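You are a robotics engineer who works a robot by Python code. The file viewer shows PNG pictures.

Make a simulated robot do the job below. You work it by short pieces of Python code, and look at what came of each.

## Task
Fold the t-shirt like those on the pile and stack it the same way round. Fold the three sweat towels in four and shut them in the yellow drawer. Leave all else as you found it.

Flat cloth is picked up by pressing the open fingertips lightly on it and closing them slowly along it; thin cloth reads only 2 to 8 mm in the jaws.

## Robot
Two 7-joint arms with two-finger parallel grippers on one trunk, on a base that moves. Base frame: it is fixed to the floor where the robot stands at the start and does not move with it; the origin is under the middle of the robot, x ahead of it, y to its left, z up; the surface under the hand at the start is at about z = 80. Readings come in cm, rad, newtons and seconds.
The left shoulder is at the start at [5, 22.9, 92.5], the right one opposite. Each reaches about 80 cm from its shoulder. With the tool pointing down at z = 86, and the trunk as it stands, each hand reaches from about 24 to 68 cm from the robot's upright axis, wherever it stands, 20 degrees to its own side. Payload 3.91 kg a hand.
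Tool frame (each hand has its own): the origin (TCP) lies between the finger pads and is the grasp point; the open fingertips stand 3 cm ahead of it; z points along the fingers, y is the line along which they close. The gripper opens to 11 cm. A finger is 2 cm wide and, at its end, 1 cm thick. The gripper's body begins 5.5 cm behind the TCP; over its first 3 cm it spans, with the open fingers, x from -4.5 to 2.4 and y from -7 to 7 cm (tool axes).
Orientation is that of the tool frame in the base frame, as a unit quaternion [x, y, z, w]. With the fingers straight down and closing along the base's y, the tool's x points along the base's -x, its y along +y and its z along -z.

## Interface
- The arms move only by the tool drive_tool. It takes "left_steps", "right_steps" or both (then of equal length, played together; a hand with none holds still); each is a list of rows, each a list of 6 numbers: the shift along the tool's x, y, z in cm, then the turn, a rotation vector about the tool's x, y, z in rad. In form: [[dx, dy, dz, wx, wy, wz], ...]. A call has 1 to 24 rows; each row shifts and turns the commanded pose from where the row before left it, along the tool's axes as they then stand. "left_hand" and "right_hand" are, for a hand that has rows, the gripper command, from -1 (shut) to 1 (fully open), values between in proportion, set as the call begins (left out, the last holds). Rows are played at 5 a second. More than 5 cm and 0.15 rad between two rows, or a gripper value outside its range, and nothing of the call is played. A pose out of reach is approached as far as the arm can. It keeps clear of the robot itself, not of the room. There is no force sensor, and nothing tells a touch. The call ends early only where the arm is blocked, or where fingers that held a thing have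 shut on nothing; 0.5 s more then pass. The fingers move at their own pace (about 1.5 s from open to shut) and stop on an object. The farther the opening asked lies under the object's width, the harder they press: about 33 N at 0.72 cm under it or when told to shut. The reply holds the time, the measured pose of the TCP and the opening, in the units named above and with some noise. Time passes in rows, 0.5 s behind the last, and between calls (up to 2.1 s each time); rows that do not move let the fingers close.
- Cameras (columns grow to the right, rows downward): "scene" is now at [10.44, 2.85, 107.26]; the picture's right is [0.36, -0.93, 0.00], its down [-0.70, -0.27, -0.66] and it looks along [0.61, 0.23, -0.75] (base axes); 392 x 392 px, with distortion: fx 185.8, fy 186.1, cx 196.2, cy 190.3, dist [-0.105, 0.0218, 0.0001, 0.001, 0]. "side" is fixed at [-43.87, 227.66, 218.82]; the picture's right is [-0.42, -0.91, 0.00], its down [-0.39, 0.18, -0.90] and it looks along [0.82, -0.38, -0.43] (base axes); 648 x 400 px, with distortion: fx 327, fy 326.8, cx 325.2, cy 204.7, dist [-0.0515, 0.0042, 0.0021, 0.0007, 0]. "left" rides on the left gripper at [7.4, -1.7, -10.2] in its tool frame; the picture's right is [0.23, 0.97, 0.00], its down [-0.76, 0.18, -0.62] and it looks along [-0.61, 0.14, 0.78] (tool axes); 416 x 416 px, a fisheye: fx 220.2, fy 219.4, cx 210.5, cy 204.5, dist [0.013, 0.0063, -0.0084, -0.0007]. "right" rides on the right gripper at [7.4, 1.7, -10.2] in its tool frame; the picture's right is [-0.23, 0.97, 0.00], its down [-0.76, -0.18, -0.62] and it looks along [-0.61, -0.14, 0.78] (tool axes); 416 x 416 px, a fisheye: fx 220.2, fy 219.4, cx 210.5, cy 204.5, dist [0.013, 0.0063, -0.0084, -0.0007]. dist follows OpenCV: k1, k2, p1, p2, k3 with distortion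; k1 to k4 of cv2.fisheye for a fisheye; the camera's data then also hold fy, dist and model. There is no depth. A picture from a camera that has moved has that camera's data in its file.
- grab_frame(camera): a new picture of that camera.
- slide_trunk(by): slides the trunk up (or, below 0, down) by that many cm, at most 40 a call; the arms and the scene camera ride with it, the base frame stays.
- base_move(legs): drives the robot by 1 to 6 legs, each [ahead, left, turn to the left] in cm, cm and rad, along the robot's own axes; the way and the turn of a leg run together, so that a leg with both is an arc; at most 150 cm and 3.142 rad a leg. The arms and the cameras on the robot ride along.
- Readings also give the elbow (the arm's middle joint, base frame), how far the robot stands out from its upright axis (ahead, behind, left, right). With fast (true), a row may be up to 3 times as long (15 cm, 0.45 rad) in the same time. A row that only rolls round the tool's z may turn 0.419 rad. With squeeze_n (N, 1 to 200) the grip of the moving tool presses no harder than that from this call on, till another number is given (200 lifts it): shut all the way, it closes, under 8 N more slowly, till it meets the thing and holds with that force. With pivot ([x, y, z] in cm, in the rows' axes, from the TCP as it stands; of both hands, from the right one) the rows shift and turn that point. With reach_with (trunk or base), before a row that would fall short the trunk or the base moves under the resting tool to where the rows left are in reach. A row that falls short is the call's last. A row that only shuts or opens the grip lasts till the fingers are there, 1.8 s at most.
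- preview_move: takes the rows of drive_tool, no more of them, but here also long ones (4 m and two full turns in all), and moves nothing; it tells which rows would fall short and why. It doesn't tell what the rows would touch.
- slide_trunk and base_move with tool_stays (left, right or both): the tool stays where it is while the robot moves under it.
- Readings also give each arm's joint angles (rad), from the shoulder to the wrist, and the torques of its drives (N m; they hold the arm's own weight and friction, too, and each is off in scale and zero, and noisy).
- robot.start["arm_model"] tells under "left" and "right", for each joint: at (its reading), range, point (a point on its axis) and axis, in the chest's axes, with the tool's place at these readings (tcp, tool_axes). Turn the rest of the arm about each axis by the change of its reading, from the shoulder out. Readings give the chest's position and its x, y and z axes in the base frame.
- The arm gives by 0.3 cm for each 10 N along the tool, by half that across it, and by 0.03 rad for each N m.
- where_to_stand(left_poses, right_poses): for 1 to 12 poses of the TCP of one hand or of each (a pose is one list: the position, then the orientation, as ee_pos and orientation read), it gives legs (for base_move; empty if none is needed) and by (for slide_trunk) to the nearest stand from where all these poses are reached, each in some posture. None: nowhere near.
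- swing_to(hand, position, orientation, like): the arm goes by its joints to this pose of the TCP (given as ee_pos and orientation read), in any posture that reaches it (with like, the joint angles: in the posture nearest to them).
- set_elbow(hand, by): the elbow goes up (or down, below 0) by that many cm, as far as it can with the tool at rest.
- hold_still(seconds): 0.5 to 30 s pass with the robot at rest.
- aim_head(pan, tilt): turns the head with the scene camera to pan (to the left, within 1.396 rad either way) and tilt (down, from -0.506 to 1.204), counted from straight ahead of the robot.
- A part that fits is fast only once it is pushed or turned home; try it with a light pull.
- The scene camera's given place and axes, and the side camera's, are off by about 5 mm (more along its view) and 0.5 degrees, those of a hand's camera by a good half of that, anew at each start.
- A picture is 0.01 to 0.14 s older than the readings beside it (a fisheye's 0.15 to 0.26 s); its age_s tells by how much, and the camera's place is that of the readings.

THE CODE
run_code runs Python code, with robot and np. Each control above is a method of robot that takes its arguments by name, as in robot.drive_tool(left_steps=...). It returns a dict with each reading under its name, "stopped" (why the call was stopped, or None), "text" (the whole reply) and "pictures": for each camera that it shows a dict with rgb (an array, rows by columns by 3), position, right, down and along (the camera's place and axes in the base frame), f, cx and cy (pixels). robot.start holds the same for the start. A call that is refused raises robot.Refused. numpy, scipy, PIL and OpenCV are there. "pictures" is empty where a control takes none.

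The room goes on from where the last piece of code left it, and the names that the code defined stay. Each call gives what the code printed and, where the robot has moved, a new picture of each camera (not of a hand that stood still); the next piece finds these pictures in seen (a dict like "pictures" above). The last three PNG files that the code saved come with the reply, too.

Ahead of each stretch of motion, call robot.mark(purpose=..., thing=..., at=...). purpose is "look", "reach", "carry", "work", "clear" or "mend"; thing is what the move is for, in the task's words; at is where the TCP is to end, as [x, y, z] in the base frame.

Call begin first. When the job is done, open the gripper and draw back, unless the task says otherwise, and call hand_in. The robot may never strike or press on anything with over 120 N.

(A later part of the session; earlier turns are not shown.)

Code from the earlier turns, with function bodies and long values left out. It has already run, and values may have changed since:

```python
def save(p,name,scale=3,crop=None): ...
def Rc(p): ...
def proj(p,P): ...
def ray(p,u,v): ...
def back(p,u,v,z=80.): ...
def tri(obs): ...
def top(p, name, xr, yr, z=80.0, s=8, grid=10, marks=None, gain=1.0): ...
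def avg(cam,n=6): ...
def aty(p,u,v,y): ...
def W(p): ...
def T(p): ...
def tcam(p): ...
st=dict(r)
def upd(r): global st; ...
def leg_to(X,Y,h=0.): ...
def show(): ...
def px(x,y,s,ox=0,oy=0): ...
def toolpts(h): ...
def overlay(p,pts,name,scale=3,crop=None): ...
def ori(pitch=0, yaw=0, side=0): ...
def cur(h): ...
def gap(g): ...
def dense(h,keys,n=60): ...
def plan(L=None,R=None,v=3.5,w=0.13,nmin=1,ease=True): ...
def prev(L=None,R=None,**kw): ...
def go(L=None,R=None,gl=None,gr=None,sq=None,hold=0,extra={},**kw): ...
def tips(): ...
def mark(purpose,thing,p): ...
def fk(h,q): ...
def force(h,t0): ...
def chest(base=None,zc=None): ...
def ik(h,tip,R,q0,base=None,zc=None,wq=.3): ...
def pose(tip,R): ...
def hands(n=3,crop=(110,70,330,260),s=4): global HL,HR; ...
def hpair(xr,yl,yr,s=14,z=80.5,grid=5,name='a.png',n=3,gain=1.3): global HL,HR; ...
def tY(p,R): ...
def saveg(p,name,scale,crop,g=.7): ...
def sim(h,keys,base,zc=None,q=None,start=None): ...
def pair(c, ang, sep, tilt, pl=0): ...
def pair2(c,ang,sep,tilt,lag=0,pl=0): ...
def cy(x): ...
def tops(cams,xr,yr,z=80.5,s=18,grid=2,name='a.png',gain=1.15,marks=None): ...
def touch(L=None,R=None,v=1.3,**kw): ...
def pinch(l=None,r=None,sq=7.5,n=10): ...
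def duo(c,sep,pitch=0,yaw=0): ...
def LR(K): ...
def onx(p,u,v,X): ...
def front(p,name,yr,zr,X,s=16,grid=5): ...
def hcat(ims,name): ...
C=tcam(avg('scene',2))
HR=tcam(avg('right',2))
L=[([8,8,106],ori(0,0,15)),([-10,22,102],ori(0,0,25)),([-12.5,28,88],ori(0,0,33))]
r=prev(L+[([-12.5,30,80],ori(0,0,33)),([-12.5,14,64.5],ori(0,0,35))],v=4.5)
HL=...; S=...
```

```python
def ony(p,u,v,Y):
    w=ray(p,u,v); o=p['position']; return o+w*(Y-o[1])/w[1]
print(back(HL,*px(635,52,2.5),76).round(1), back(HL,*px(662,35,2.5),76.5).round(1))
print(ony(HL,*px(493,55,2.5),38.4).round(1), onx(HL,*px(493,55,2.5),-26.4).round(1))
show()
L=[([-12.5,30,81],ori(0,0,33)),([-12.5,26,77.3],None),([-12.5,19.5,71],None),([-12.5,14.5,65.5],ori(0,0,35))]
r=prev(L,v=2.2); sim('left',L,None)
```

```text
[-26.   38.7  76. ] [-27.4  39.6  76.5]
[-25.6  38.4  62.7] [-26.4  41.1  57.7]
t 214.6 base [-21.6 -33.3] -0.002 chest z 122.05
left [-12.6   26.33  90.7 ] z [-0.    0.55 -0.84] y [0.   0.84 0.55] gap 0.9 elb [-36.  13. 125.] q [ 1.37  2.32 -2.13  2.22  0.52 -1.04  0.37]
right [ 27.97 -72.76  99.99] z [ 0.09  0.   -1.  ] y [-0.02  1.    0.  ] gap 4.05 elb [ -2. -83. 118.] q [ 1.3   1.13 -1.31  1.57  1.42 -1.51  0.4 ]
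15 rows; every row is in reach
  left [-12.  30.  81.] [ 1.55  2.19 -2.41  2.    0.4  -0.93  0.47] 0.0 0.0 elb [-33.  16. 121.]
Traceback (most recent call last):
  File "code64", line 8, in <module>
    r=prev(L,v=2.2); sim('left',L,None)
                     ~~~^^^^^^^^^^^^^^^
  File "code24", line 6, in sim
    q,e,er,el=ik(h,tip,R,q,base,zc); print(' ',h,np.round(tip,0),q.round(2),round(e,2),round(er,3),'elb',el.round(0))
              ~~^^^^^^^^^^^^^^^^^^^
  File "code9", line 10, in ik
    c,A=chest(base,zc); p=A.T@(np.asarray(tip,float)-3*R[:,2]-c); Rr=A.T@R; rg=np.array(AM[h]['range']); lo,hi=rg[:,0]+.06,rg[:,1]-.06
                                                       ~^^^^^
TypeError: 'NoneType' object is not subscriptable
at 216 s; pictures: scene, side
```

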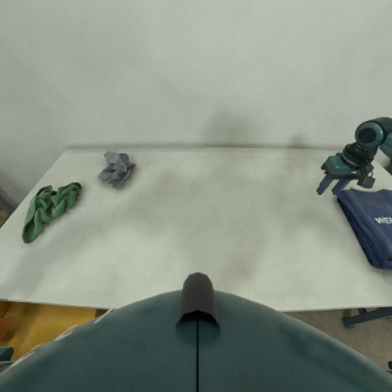

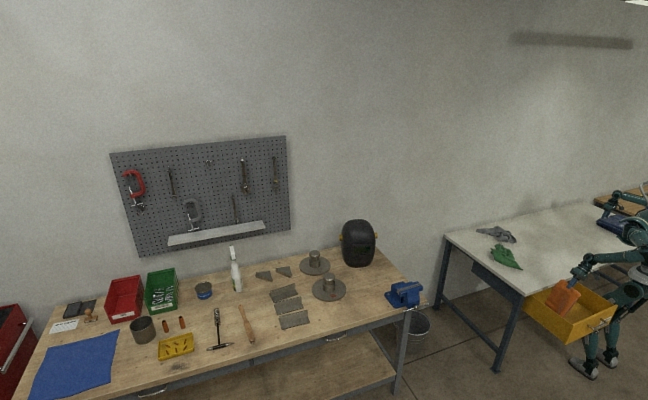

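```python
L=[([-12.5,30,82],ori(0,0,33)),([-12.5,26,78.3],None),([-12.5,19.5,72],None),([-12.5,14.5,66],ori(0,0,35))]
go(L,v=2.2); show(); tips()
HL=tcam(avg('left',2)); save(HL,'a.png',2.5); S=tcam(avg('side',6)); save(S,'c.png',8,(505,230,625,350))
```

```text
t 219.6 base [-21.6 -33.3] -0.002 chest z 122.05
left [-12.4   12.68  68.51] z [ 0.    0.57 -0.82] y [-0.    0.82  0.57] gap 0.9 elb [ -9.  17. 110.] q [ 0.6   1.15 -2.19  1.84  0.16 -1.22  1.7 ]
right [ 27.97 -72.76  99.99] z [ 0.09  0.   -1.  ] y [-0.02  1.    0.  ] gap 4.05 elb [ -2. -83. 118.] q [ 1.3   1.13 -1.31  1.57  1.42 -1.51  0.4 ]
left tip [-12.38  14.4   66.05] z [ 0.    0.57 -0.82] y [-0.    0.82  0.57] gap 0.9 tq [2.9, 8.09, -0.7, 2.51, 0.06, -0.54, -0.03]
right tip [ 28.24 -72.75  97.  ] z [ 0.09  0.   -1.  ] y [-0.02  1.    0.  ] gap 4.05 tq [11.16, 2.37, 6.12, 0.45, -0.02, 0.05, 0.02]
at 220 s; pictures: scene, left, side, a.png, c.png
```

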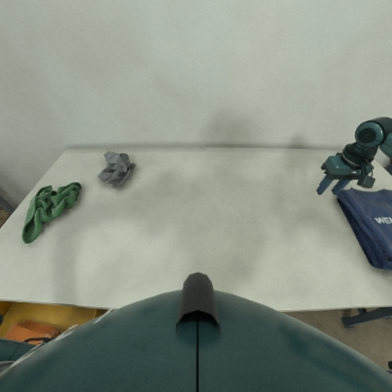

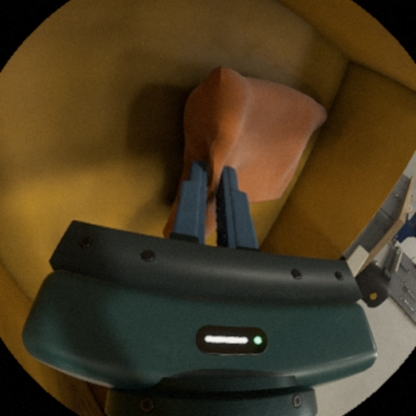

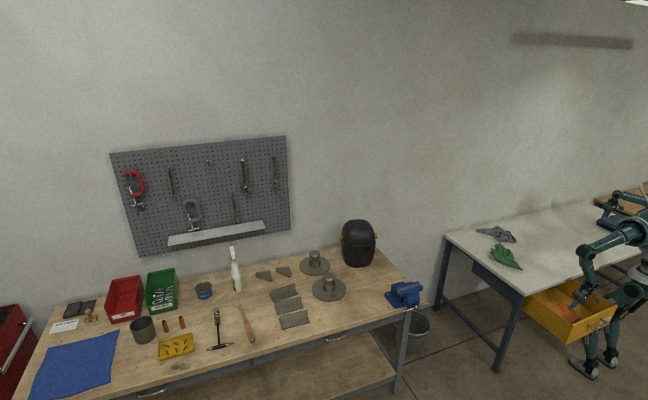

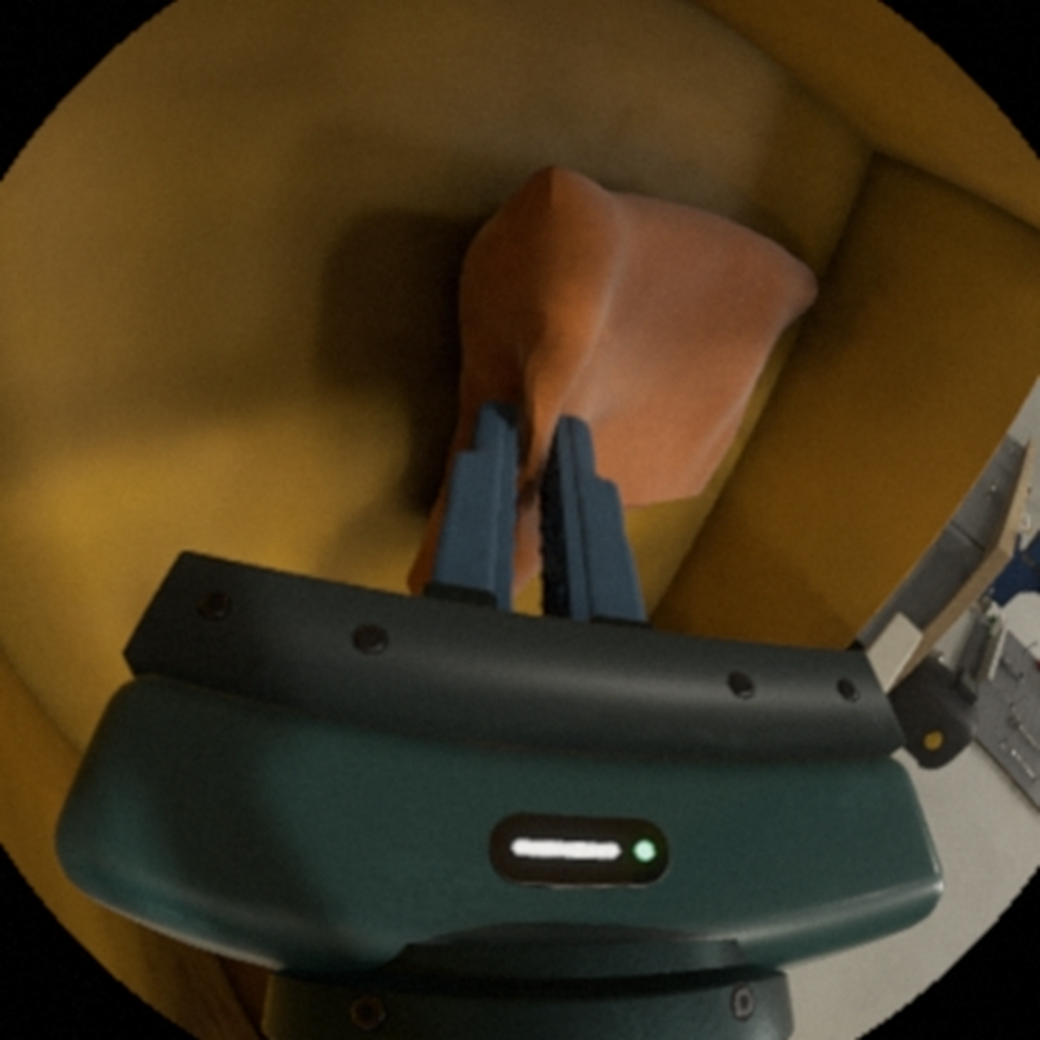

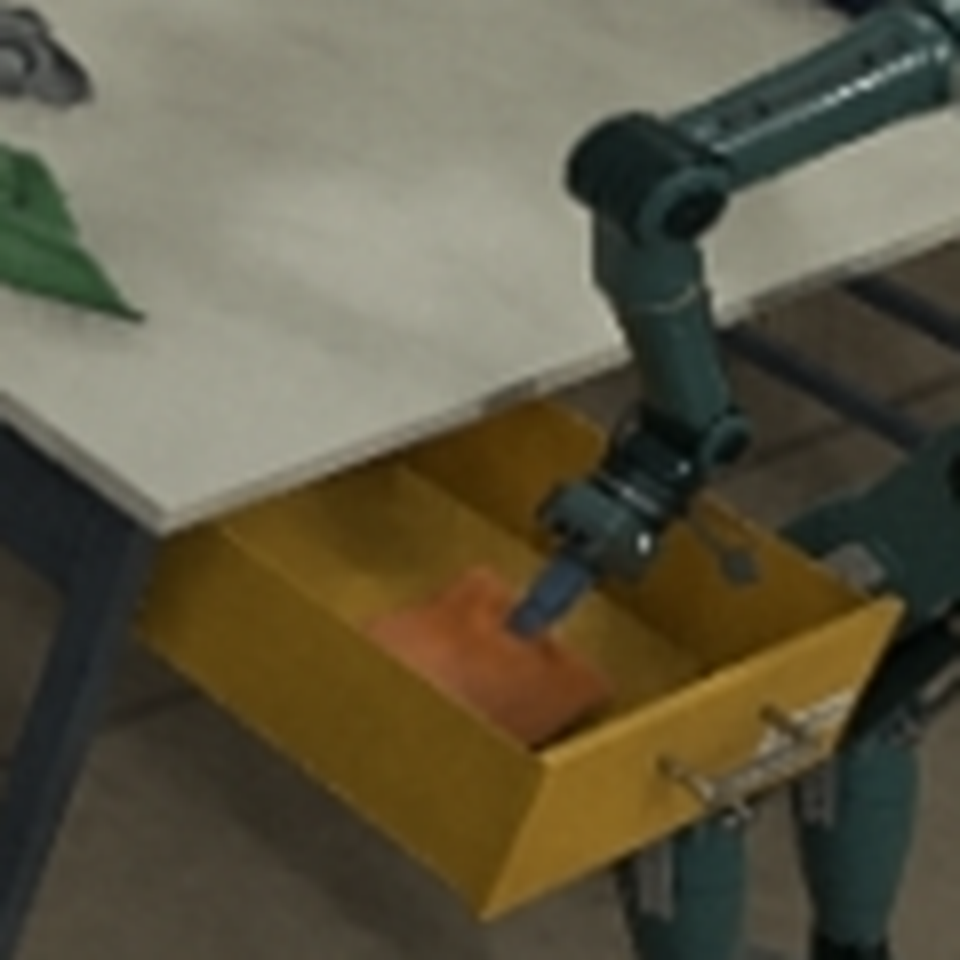

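```python
go([([-12.5,13.7,64.8],ori(0,0,35))],v=1)
mark("clear","orange towel",[-10,17,92])
go([([-12.5,12.5,65],ori(0,0,33))],gl=4,nmin=4,ease=False)
L=[([-12.5,10,67.5],ori(0,0,20)),([-12,12,76],ori(0,0,10)),([-8,19,88],ori(0,0,5))]
r=prev(L)
if 'every row' in r['text']:
    go(L); show()
    HL=tcam(avg('left',4)); top(HL,'a.png',(-30,3),(-5,42),z=63,s=24,grid=2,gain=1.3); S=tcam(avg('side',6)); save(S,'c.png',8,(505,230,625,350))
```

```text
10 rows; every row is in reach
t 223.9 base [-21.6 -33.3] -0.002 chest z 122.13
left [-7.87 18.86 91.02] z [-0.    0.08 -1.  ] y [0.   1.   0.08] gap 3.98 elb [-23.  17. 136.] q [ 0.49  2.15 -1.5   2.19  1.39 -0.57  0.22]
right [ 27.98 -72.75  99.99] z [ 0.09  0.   -1.  ] y [-0.02  1.    0.  ] gap 4.05 elb [ -2. -83. 119.] q [ 1.3   1.13 -1.31  1.57  1.42 -1.51  0.4 ]
at 224 s; pictures: scene, left, side, a.png, c.png
```

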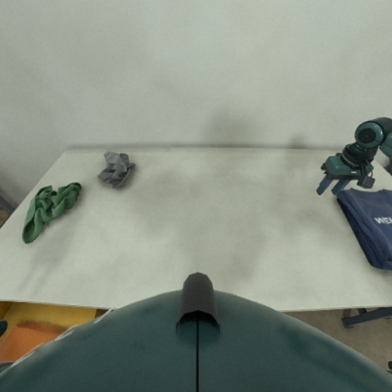

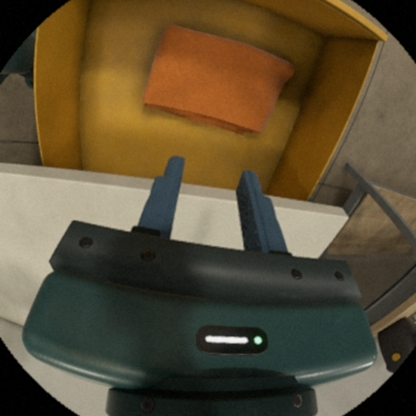

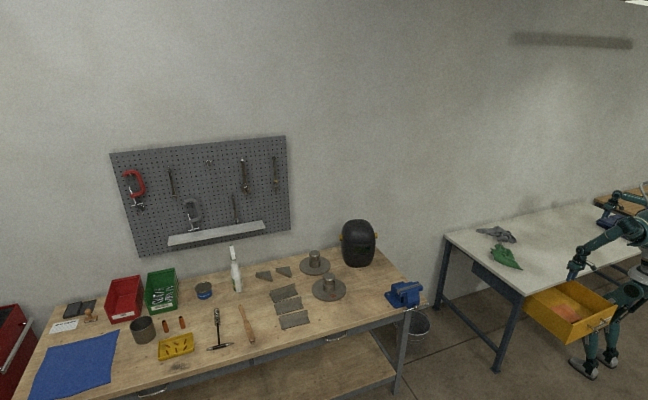

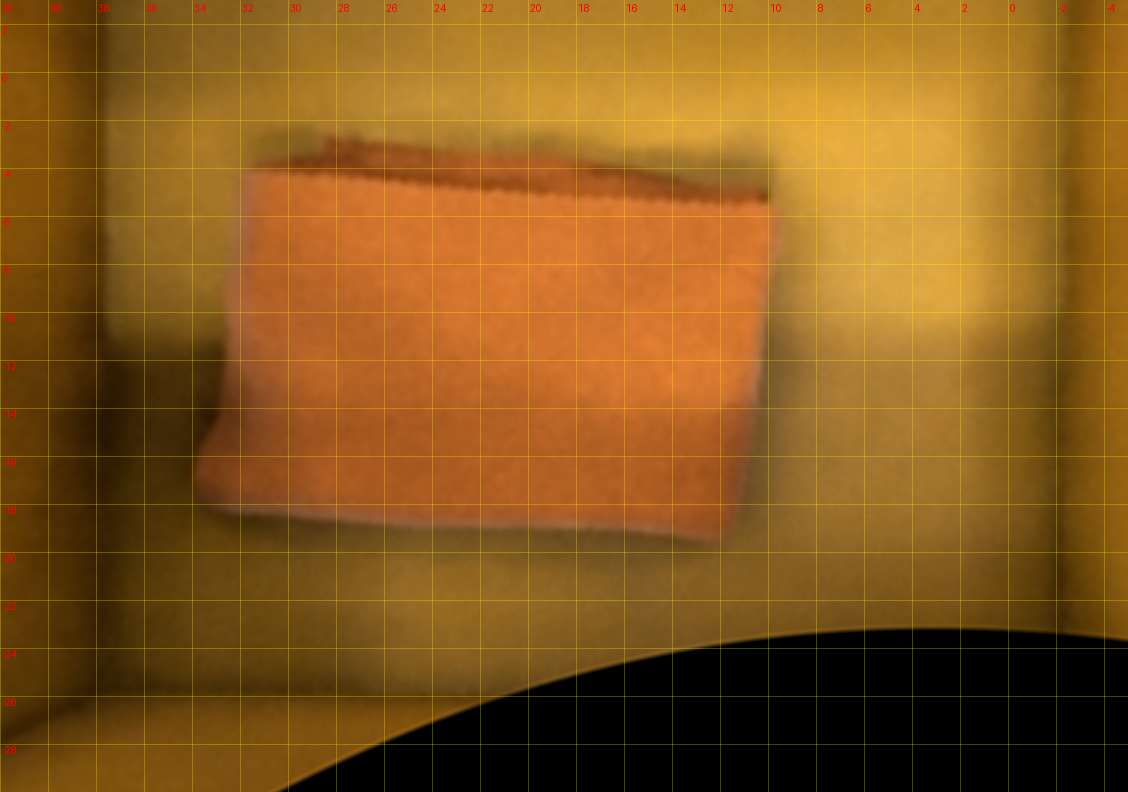

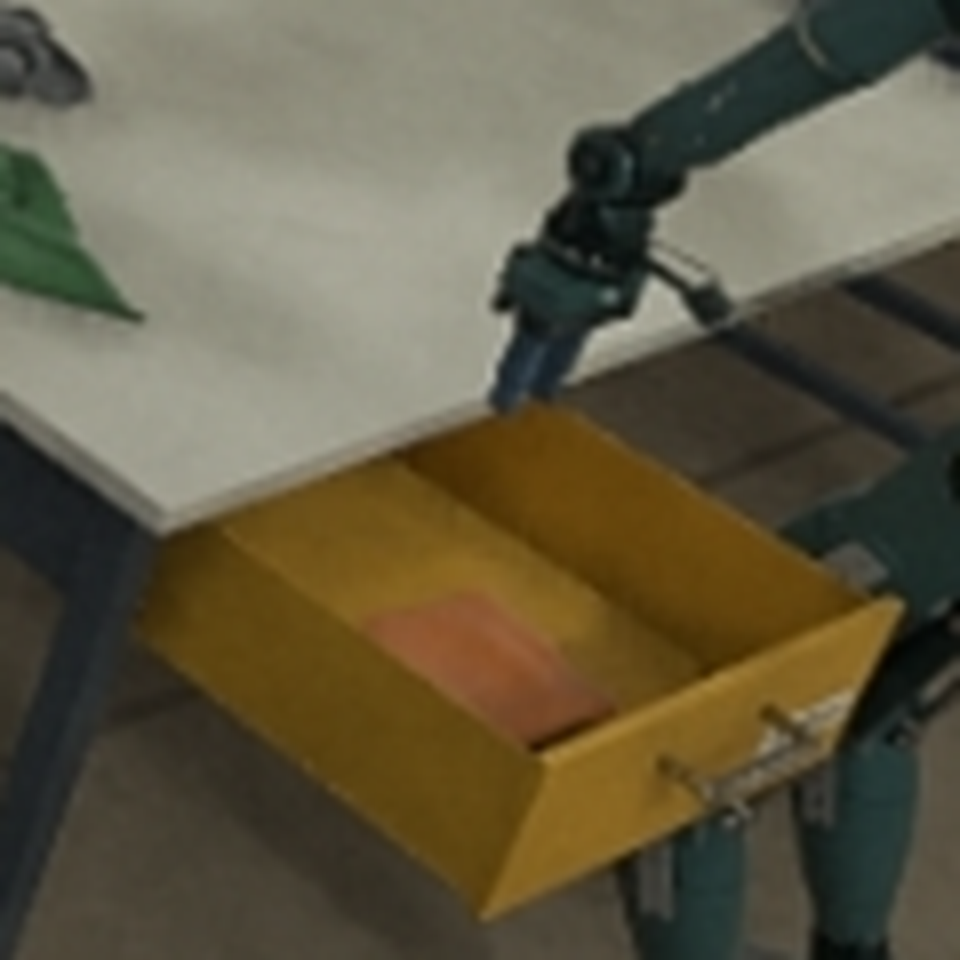

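```python
HLd1=HL
mark("reach","green towel",[32,22,99])
L=[([10,22,94],ori(5,10)),([34,23,96],ori(15,25))]
r=prev(L)
if 'every row' in r['text']:
    go(L,v=4); show()
    HL=tcam(avg('left',6)); HLg=HL; C=tcam(avg('scene',8)); S=tcam(avg('side',10))
    save(HL,'a.png',4,(50,0,370,260)); tops([HL,C,S],(14,54),(10,42),z=81.5,s=15,grid=2,name='b.png',gain=1.3)
```

```text
14 rows; every row is in reach
t 226.9 base [-21.6 -33.3] -0.002 chest z 121.98
left [33.25 22.48 98.82] z [ 0.23  0.11 -0.97] y [-0.42  0.91  0.  ] gap 3.98 elb [ -1.  15. 114.] q [ 1.03  1.01 -0.77  1.04  1.08 -1.45  0.32]
right [ 27.98 -72.76 100.  ] z [ 0.09  0.   -1.  ] y [-0.02  1.    0.  ] gap 4.05 elb [ -2. -83. 118.] q [ 1.3   1.13 -1.31  1.57  1.42 -1.51  0.4 ]
at 227 s; pictures: scene, left, side, a.png, b.png
```

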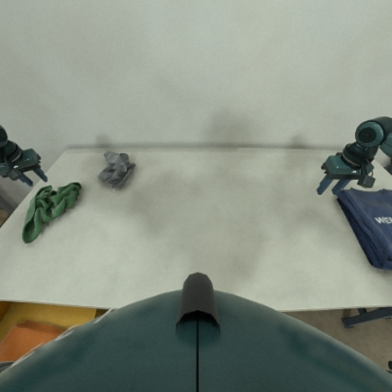

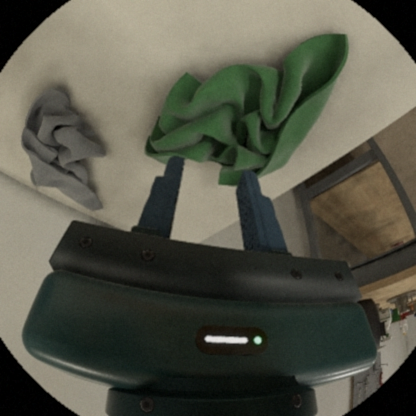

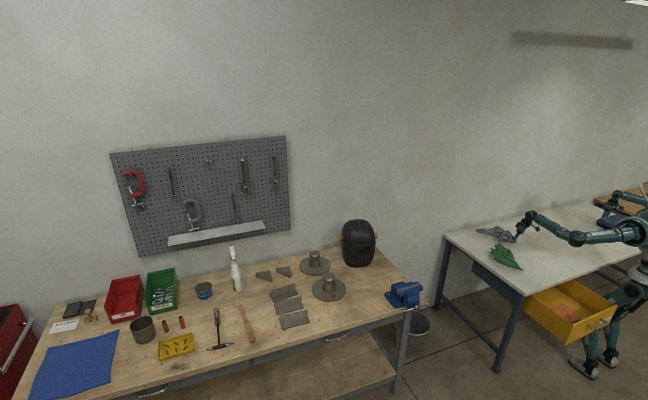

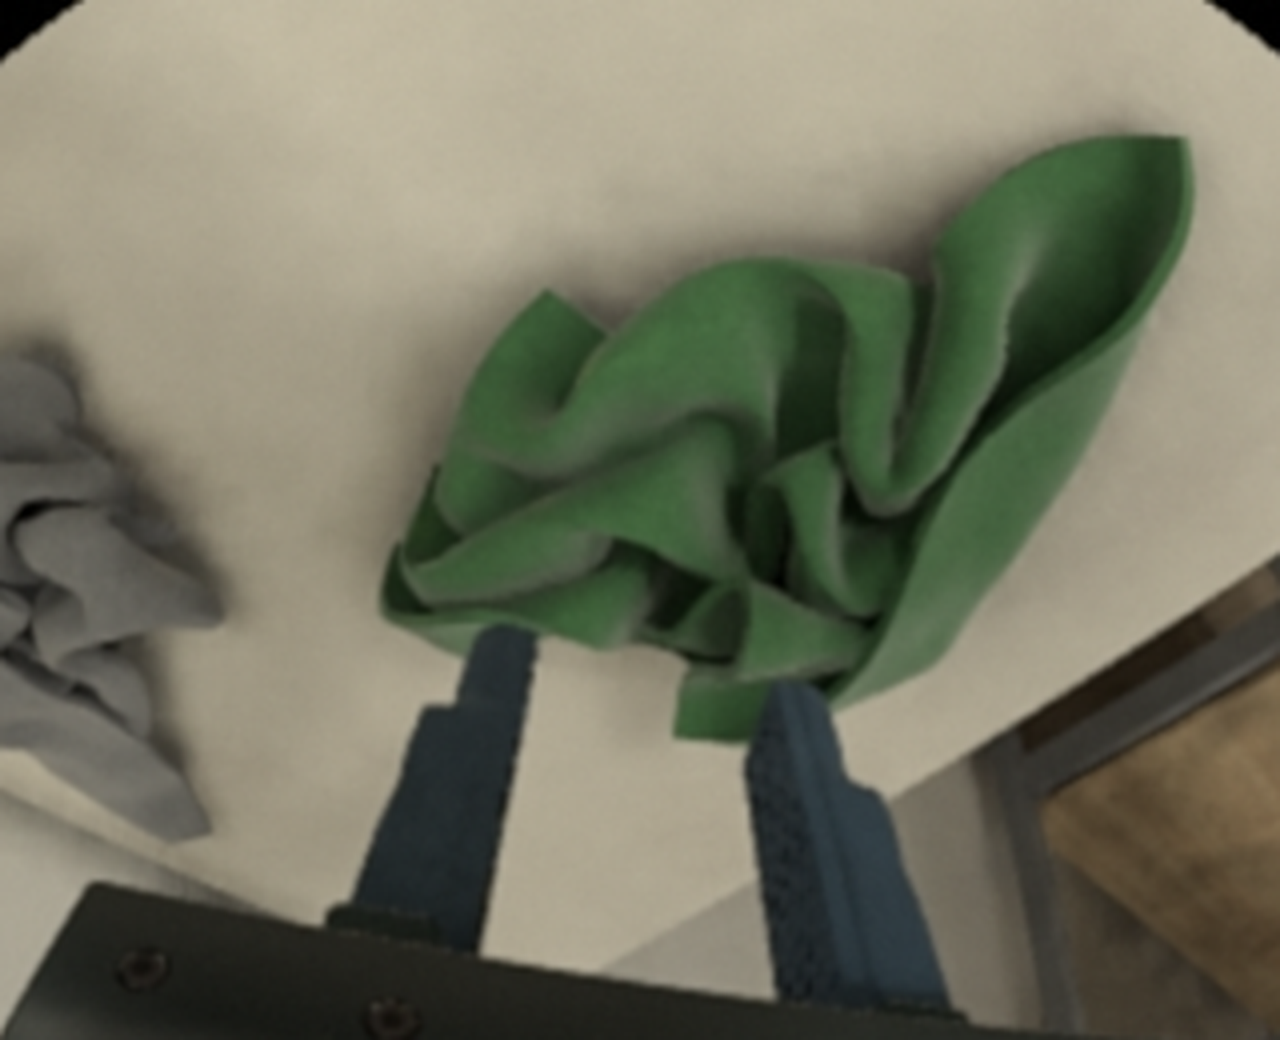

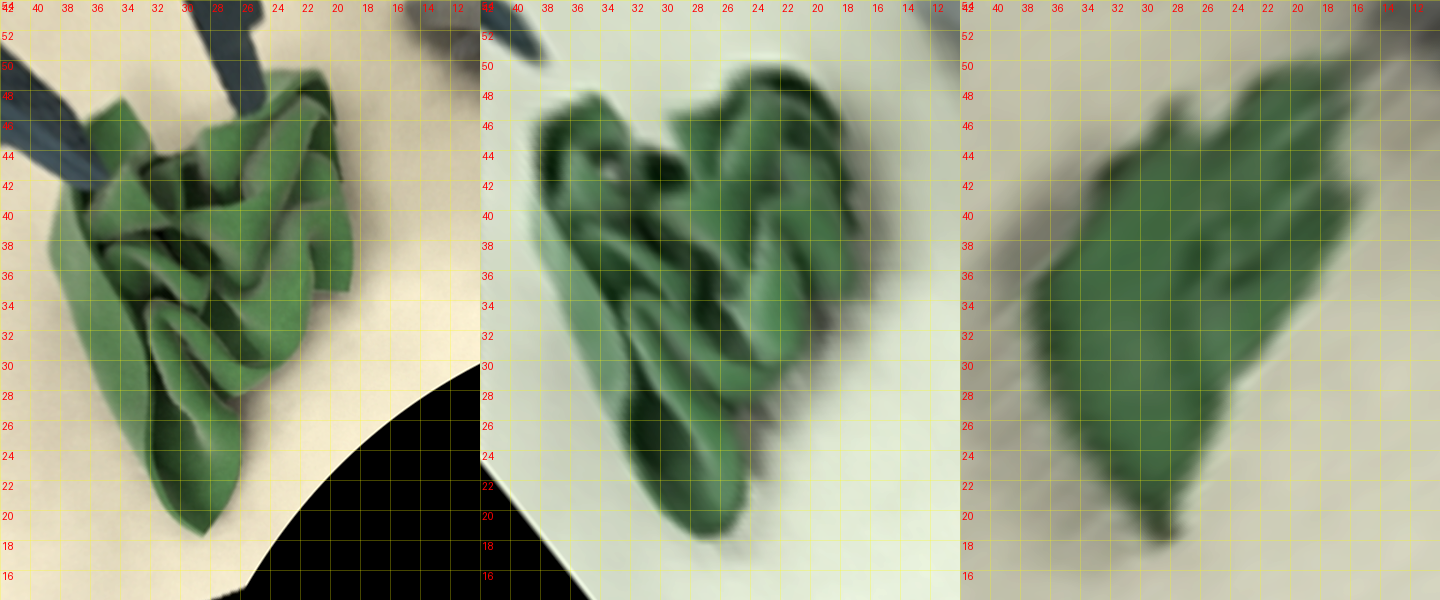

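```python
mark("reach","green towel corner",[35,18.5,83])
L=[([36,19,85.5],ori(20,25))]; r=prev(L+[([36.3,19,80.4],None)])
if 'every row' in r['text']:
    go(L,gl=3.8); tips()
    HL=tcam(avg('left',4)); top(HL,'a.png',(26,46),(10,30),z=80.4,s=35,grid=1,marks=[cur('left')[0]],gain=1.3); save(HL,'b.png',4,(90,30,340,240))
```

```text
6 rows; every row is in reach
left tip [36.07 19.06 85.45] z [ 0.31  0.15 -0.94] y [-0.42  0.91 -0.  ] gap 3.68 tq [11.76, 7.7, 4.47, 2.7, -0.13, 0.33, 0.04]
right tip [ 28.25 -72.75  97.  ] z [ 0.09  0.   -1.  ] y [-0.02  1.    0.  ] gap 4.05 tq [10.91, 2.25, 5.74, 0.47, -0.02, 0.09, 0.02]
at 228 s; pictures: scene, left, side, a.png, b.png
```

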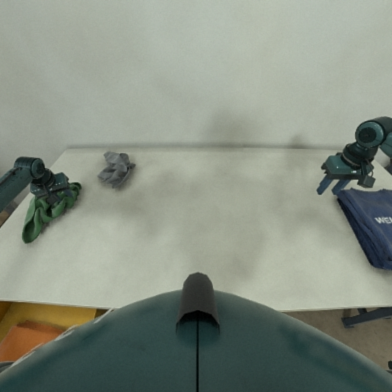

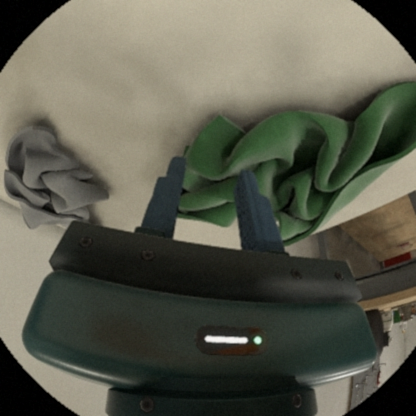

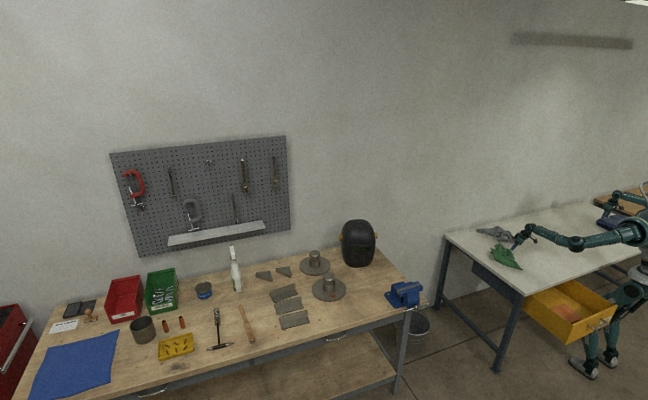

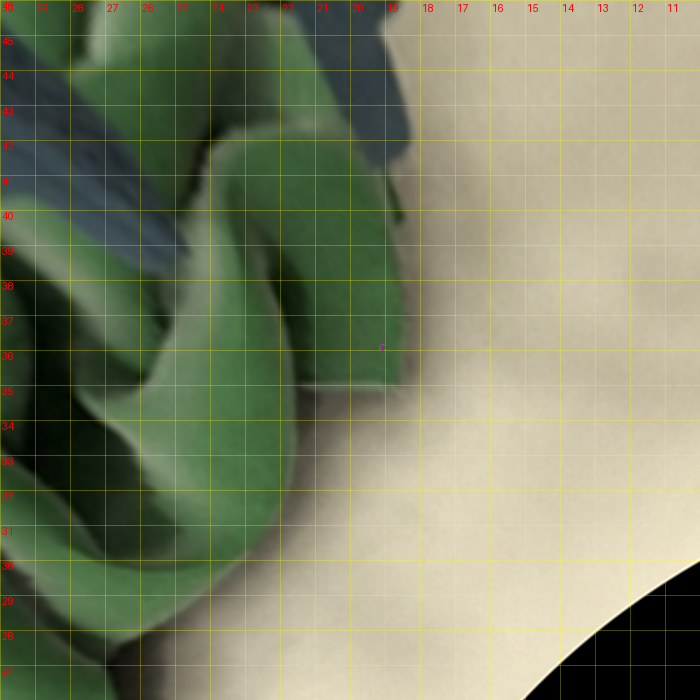

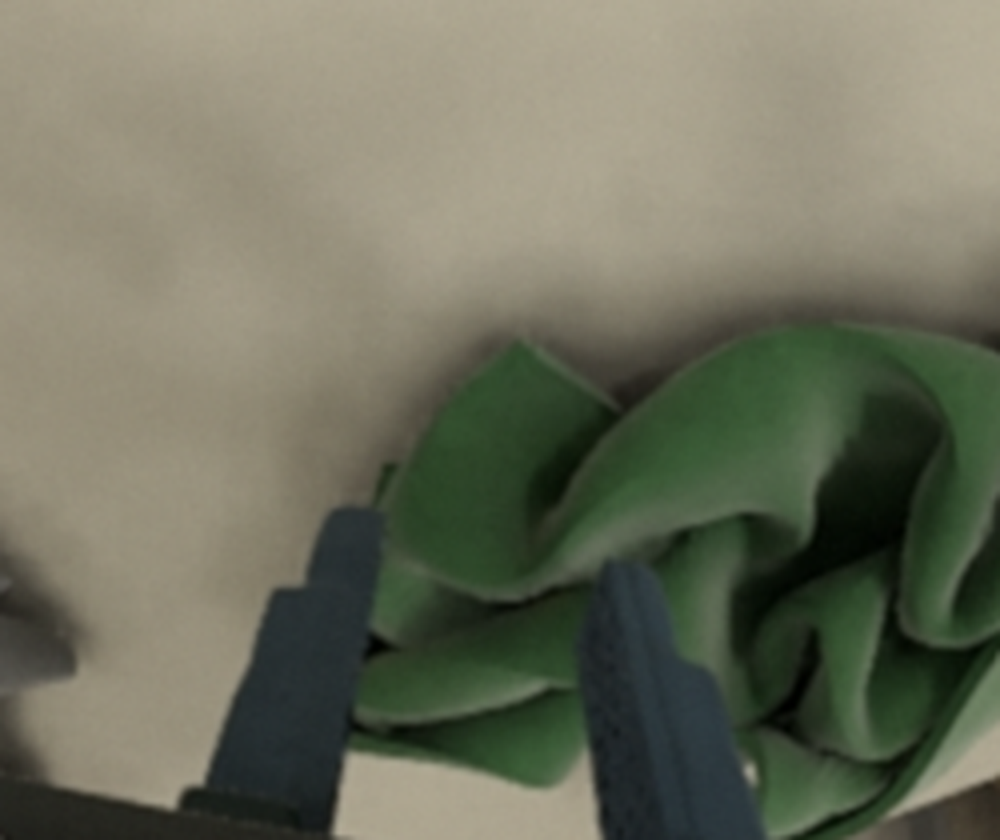

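```python
touch([([36.7,18.8,80.35],ori(20,25))])
mark("carry","green towel",[26,-32,84])
pinch(0,None,n=8)
HL=tcam(avg('left',2)); save(HL,'b.png',4,(90,30,340,240))
if st['left_finger_gap']>0.2:
    L=[([35,16,81.5],ori(20,22)),([29,2,81.8],ori(12,10)),([27,-16,81.8],ori(5,5)),([27,-33,81.5],ori(5,5))]
    r=prev(L,v=2.5)
    if 'every row' in r['text']:
        go(L,gl=0,sq=15,v=2.5); tips()
        HL=tcam(avg('left',4)); C=tcam(avg('scene',6)); tops([HL,C],(2,48),(-40,6),z=81,s=15,grid=2,name='a.png',gain=1.3)
```

```text
left tip [36.7  18.85 80.87] over 0.52 F [-4.2 -0.3  9.7]
gaps 1.4 4.05
23 rows; every row is in reach
left tip [ 26.84 -33.14  81.32] z [ 0.09  0.   -1.  ] y [-0.09  1.   -0.  ] gap 0.69 tq [12.13, -1.92, 3.35, 4.02, 0.13, 0.28, -0.05]
right tip [ 28.21 -72.75  97.  ] z [ 0.09  0.   -1.  ] y [-0.02  1.    0.  ] gap 4.05 tq [10.63, 2.66, 6.53, 0.56, 0.0, 0.01, -0.02]
at 238 s; pictures: scene, left, side, b.png, a.png
```

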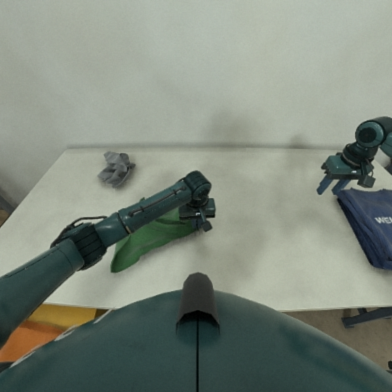

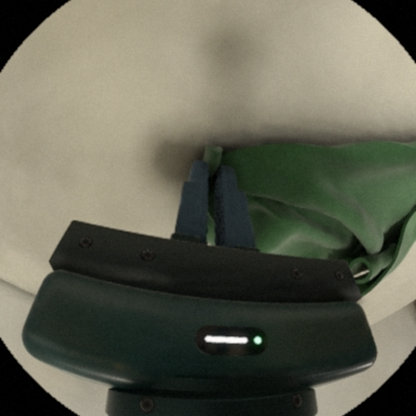

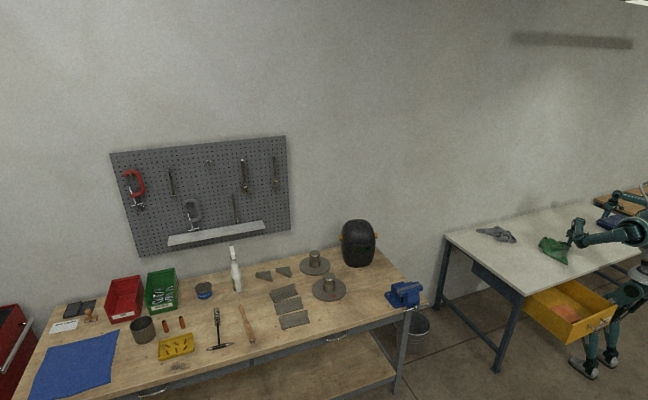

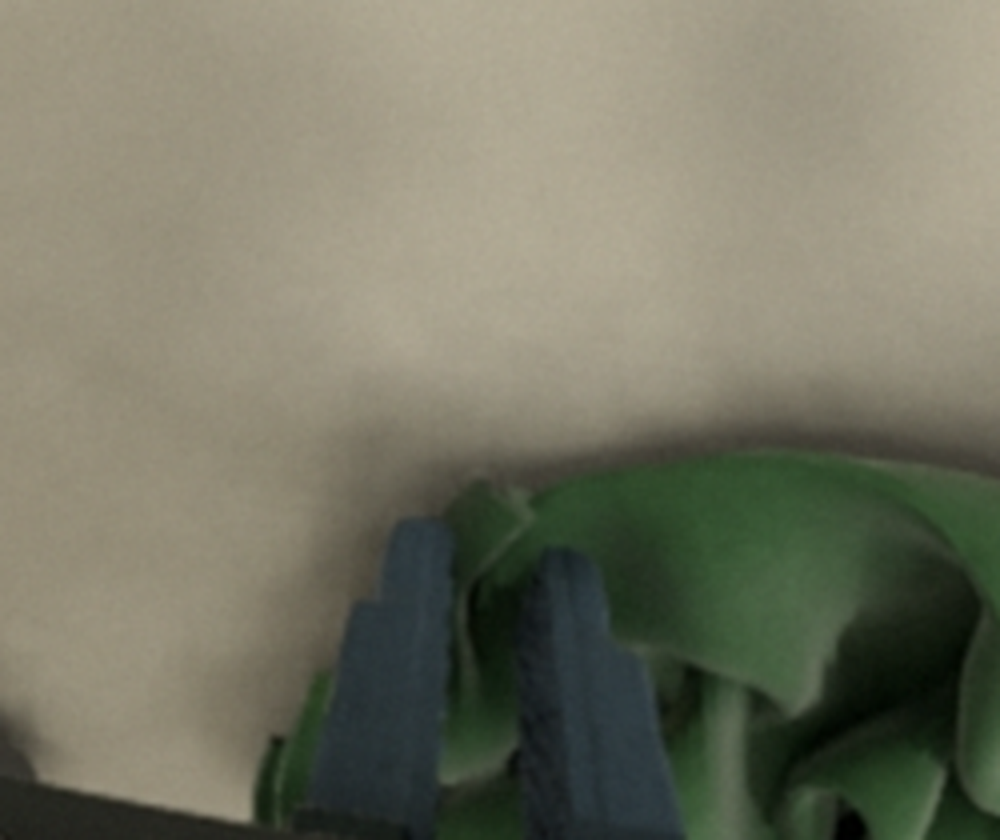

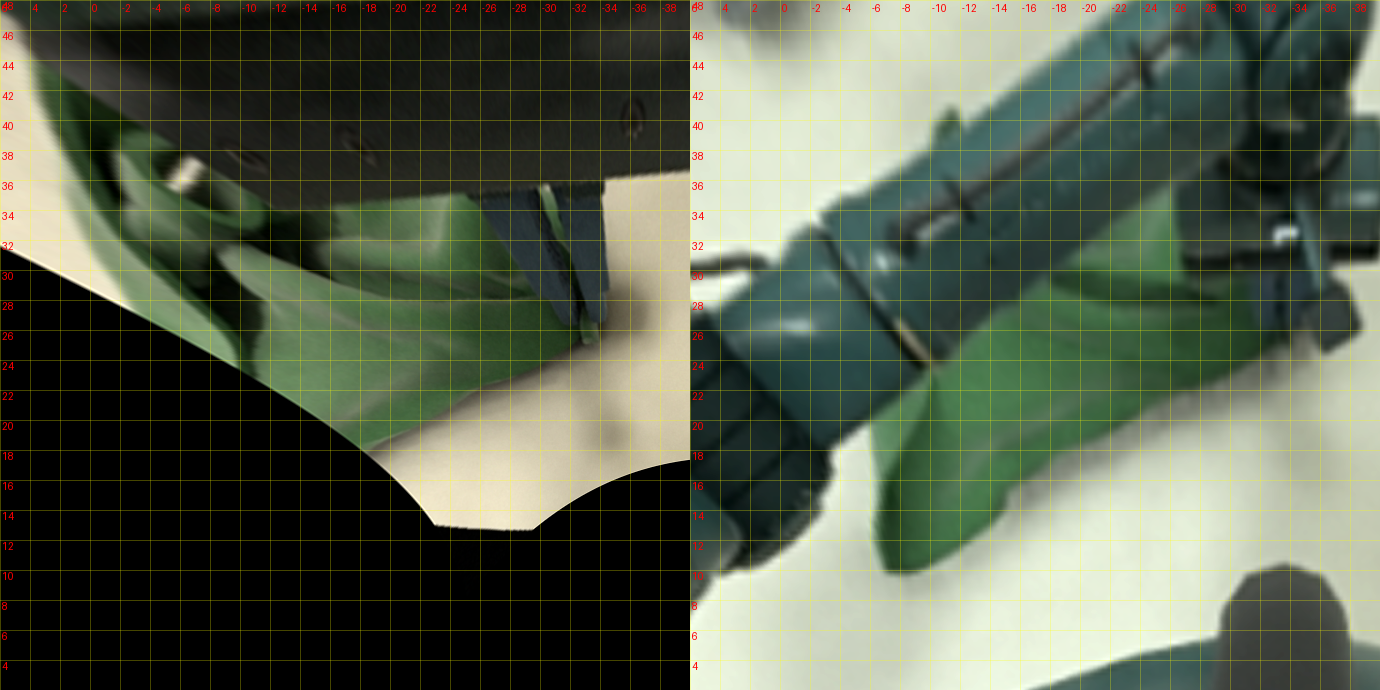

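```python
mark("reach","green towel corners",[13,-9,95])
go([([26.8,-33.8,81.8],None)],gl=4,nmin=3,ease=False)
L=[([26.5,-33,87],None),([22,-20,92],ori(3,0)),([14,-8,91],ori(0,-10))]
R=[([28,-66,96],ori(5)),([28,-52,94],ori(5)),([28,-35,92],ori(5,0))]
r=prev(L,R)
if 'every row' in r['text']:
    go(L,R,gl=4,gr=4); show()
    hpair((2,42),(-24,4),(-42,-14),s=24,z=80.6,grid=2,gain=1.3); hands(crop=(60,0,416,260),s=2.1)
```

```text
13 rows; every row is in reach
t 242.3 base [-21.6 -33.3] -0.002 chest z 122.02
left [14.08 -7.84 94.04] z [-0. -0. -1.] y [ 0.17  0.98 -0.  ] gap 4.0 elb [ -4.  16. 111.] q [ 0.77  1.06 -0.97  2.17  1.21 -1.66  0.8 ]
right [ 27.73 -34.97  94.93] z [ 0.09 -0.   -1.  ] y [ 0.  1. -0.] gap 4.05 elb [ 13. -62. 114.] q [ 1.3   0.25 -1.45  1.45  1.22 -1.55  1.18]
at 242 s; pictures: scene, right, left, side, a.png, hands.png
```

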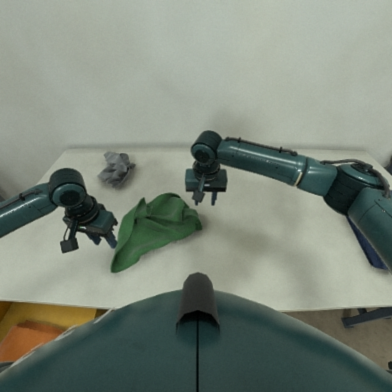

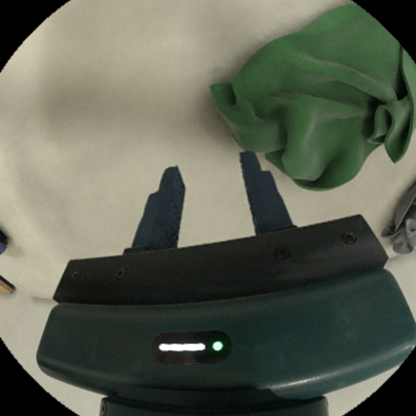

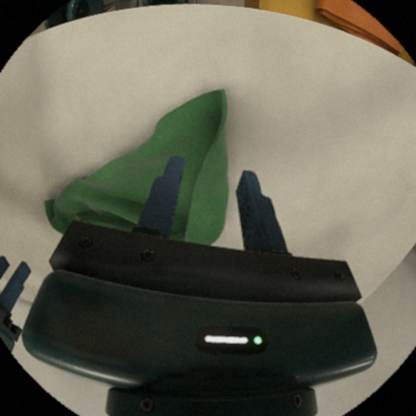

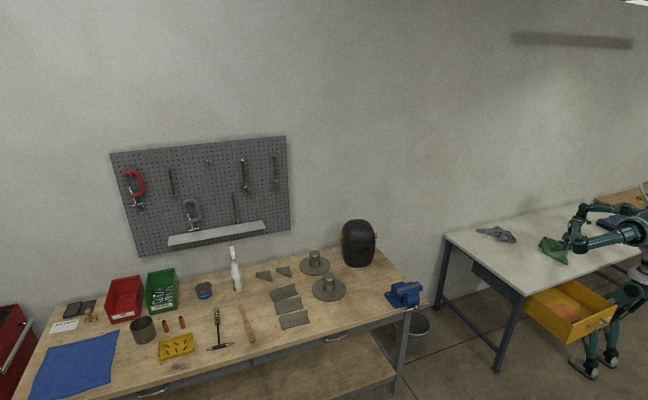

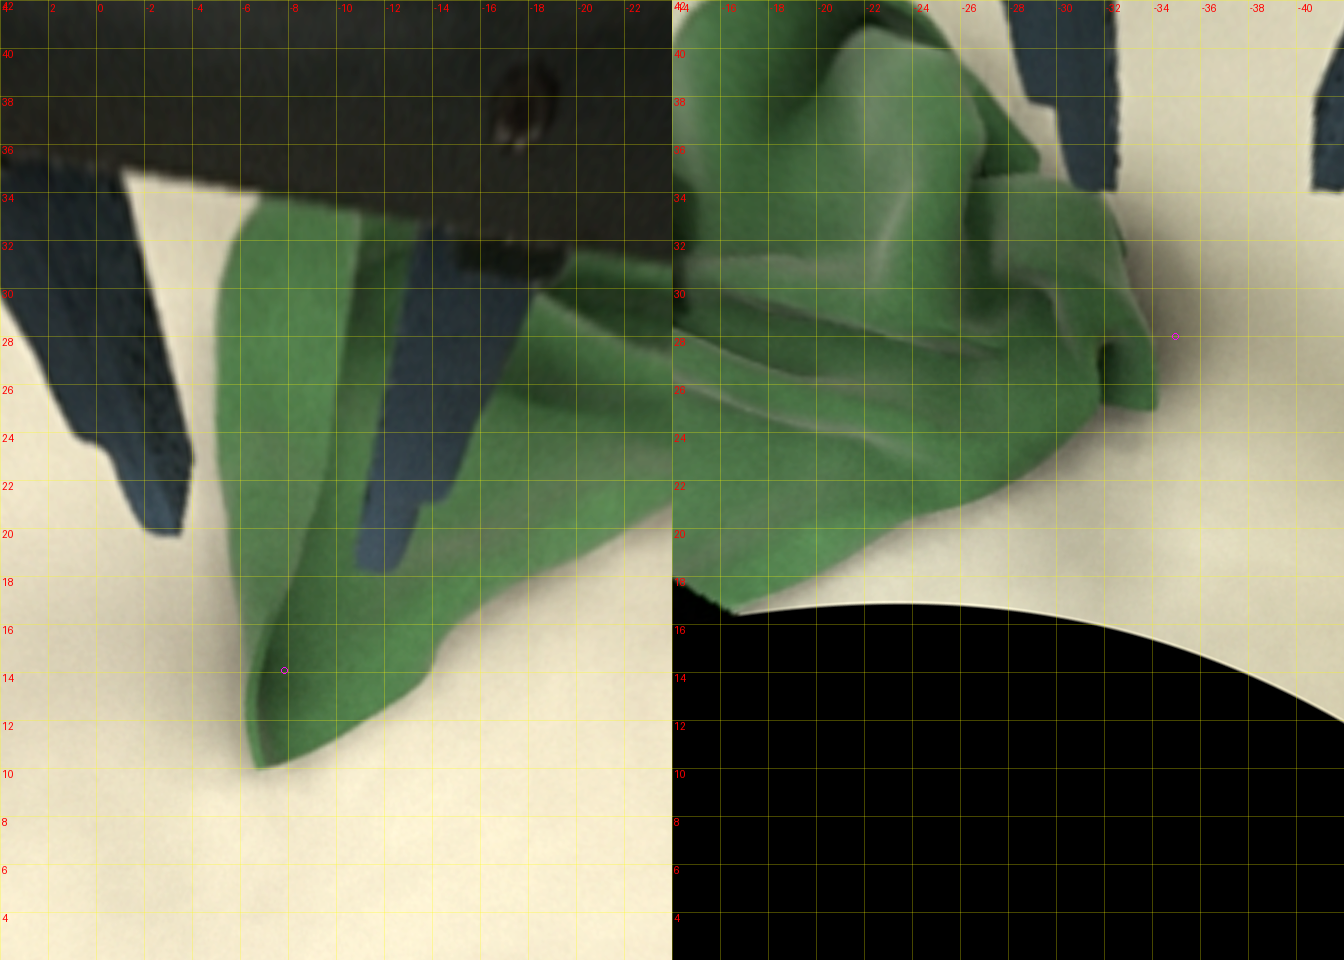

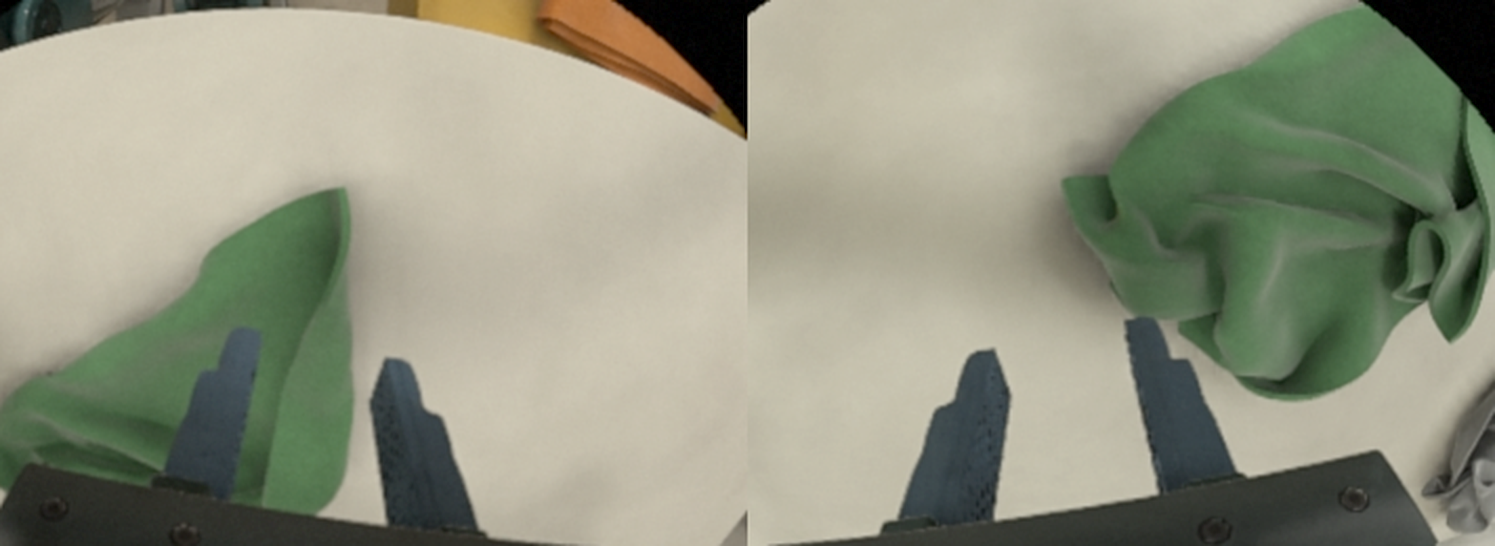

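```python
HRa=HR
L=[([11.6,-7.6,84.5],ori(0,27))]; R=[([26,-35,84.5],ori(0,0,8))]
r=prev(L,R,v=2.5)
if 'every row' in r['text']:
    go(L,R,gr=3.2,v=2.5); tips()
    hpair((6,32),(-16,0),(-40,-24),s=36,z=80.4,grid=1,gain=1.3); hands(crop=(110,50,330,240),s=3.4)
```

```text
6 rows; every row is in reach
left tip [11.62 -7.67 84.5 ] z [-0.  0. -1.] y [-0.45  0.89  0.  ] gap 4.0 tq [7.38, 5.24, 4.46, 2.77, 0.17, -0.08, 0.06]
right tip [ 26.08 -35.06  84.49] z [ 0.    0.14 -0.99] y [0.   0.99 0.14] gap 3.2 tq [13.84, -0.81, 5.6, 1.99, 0.03, 0.02, -0.02]
at 244 s; pictures: scene, right, left, side, a.png, hands.png
```

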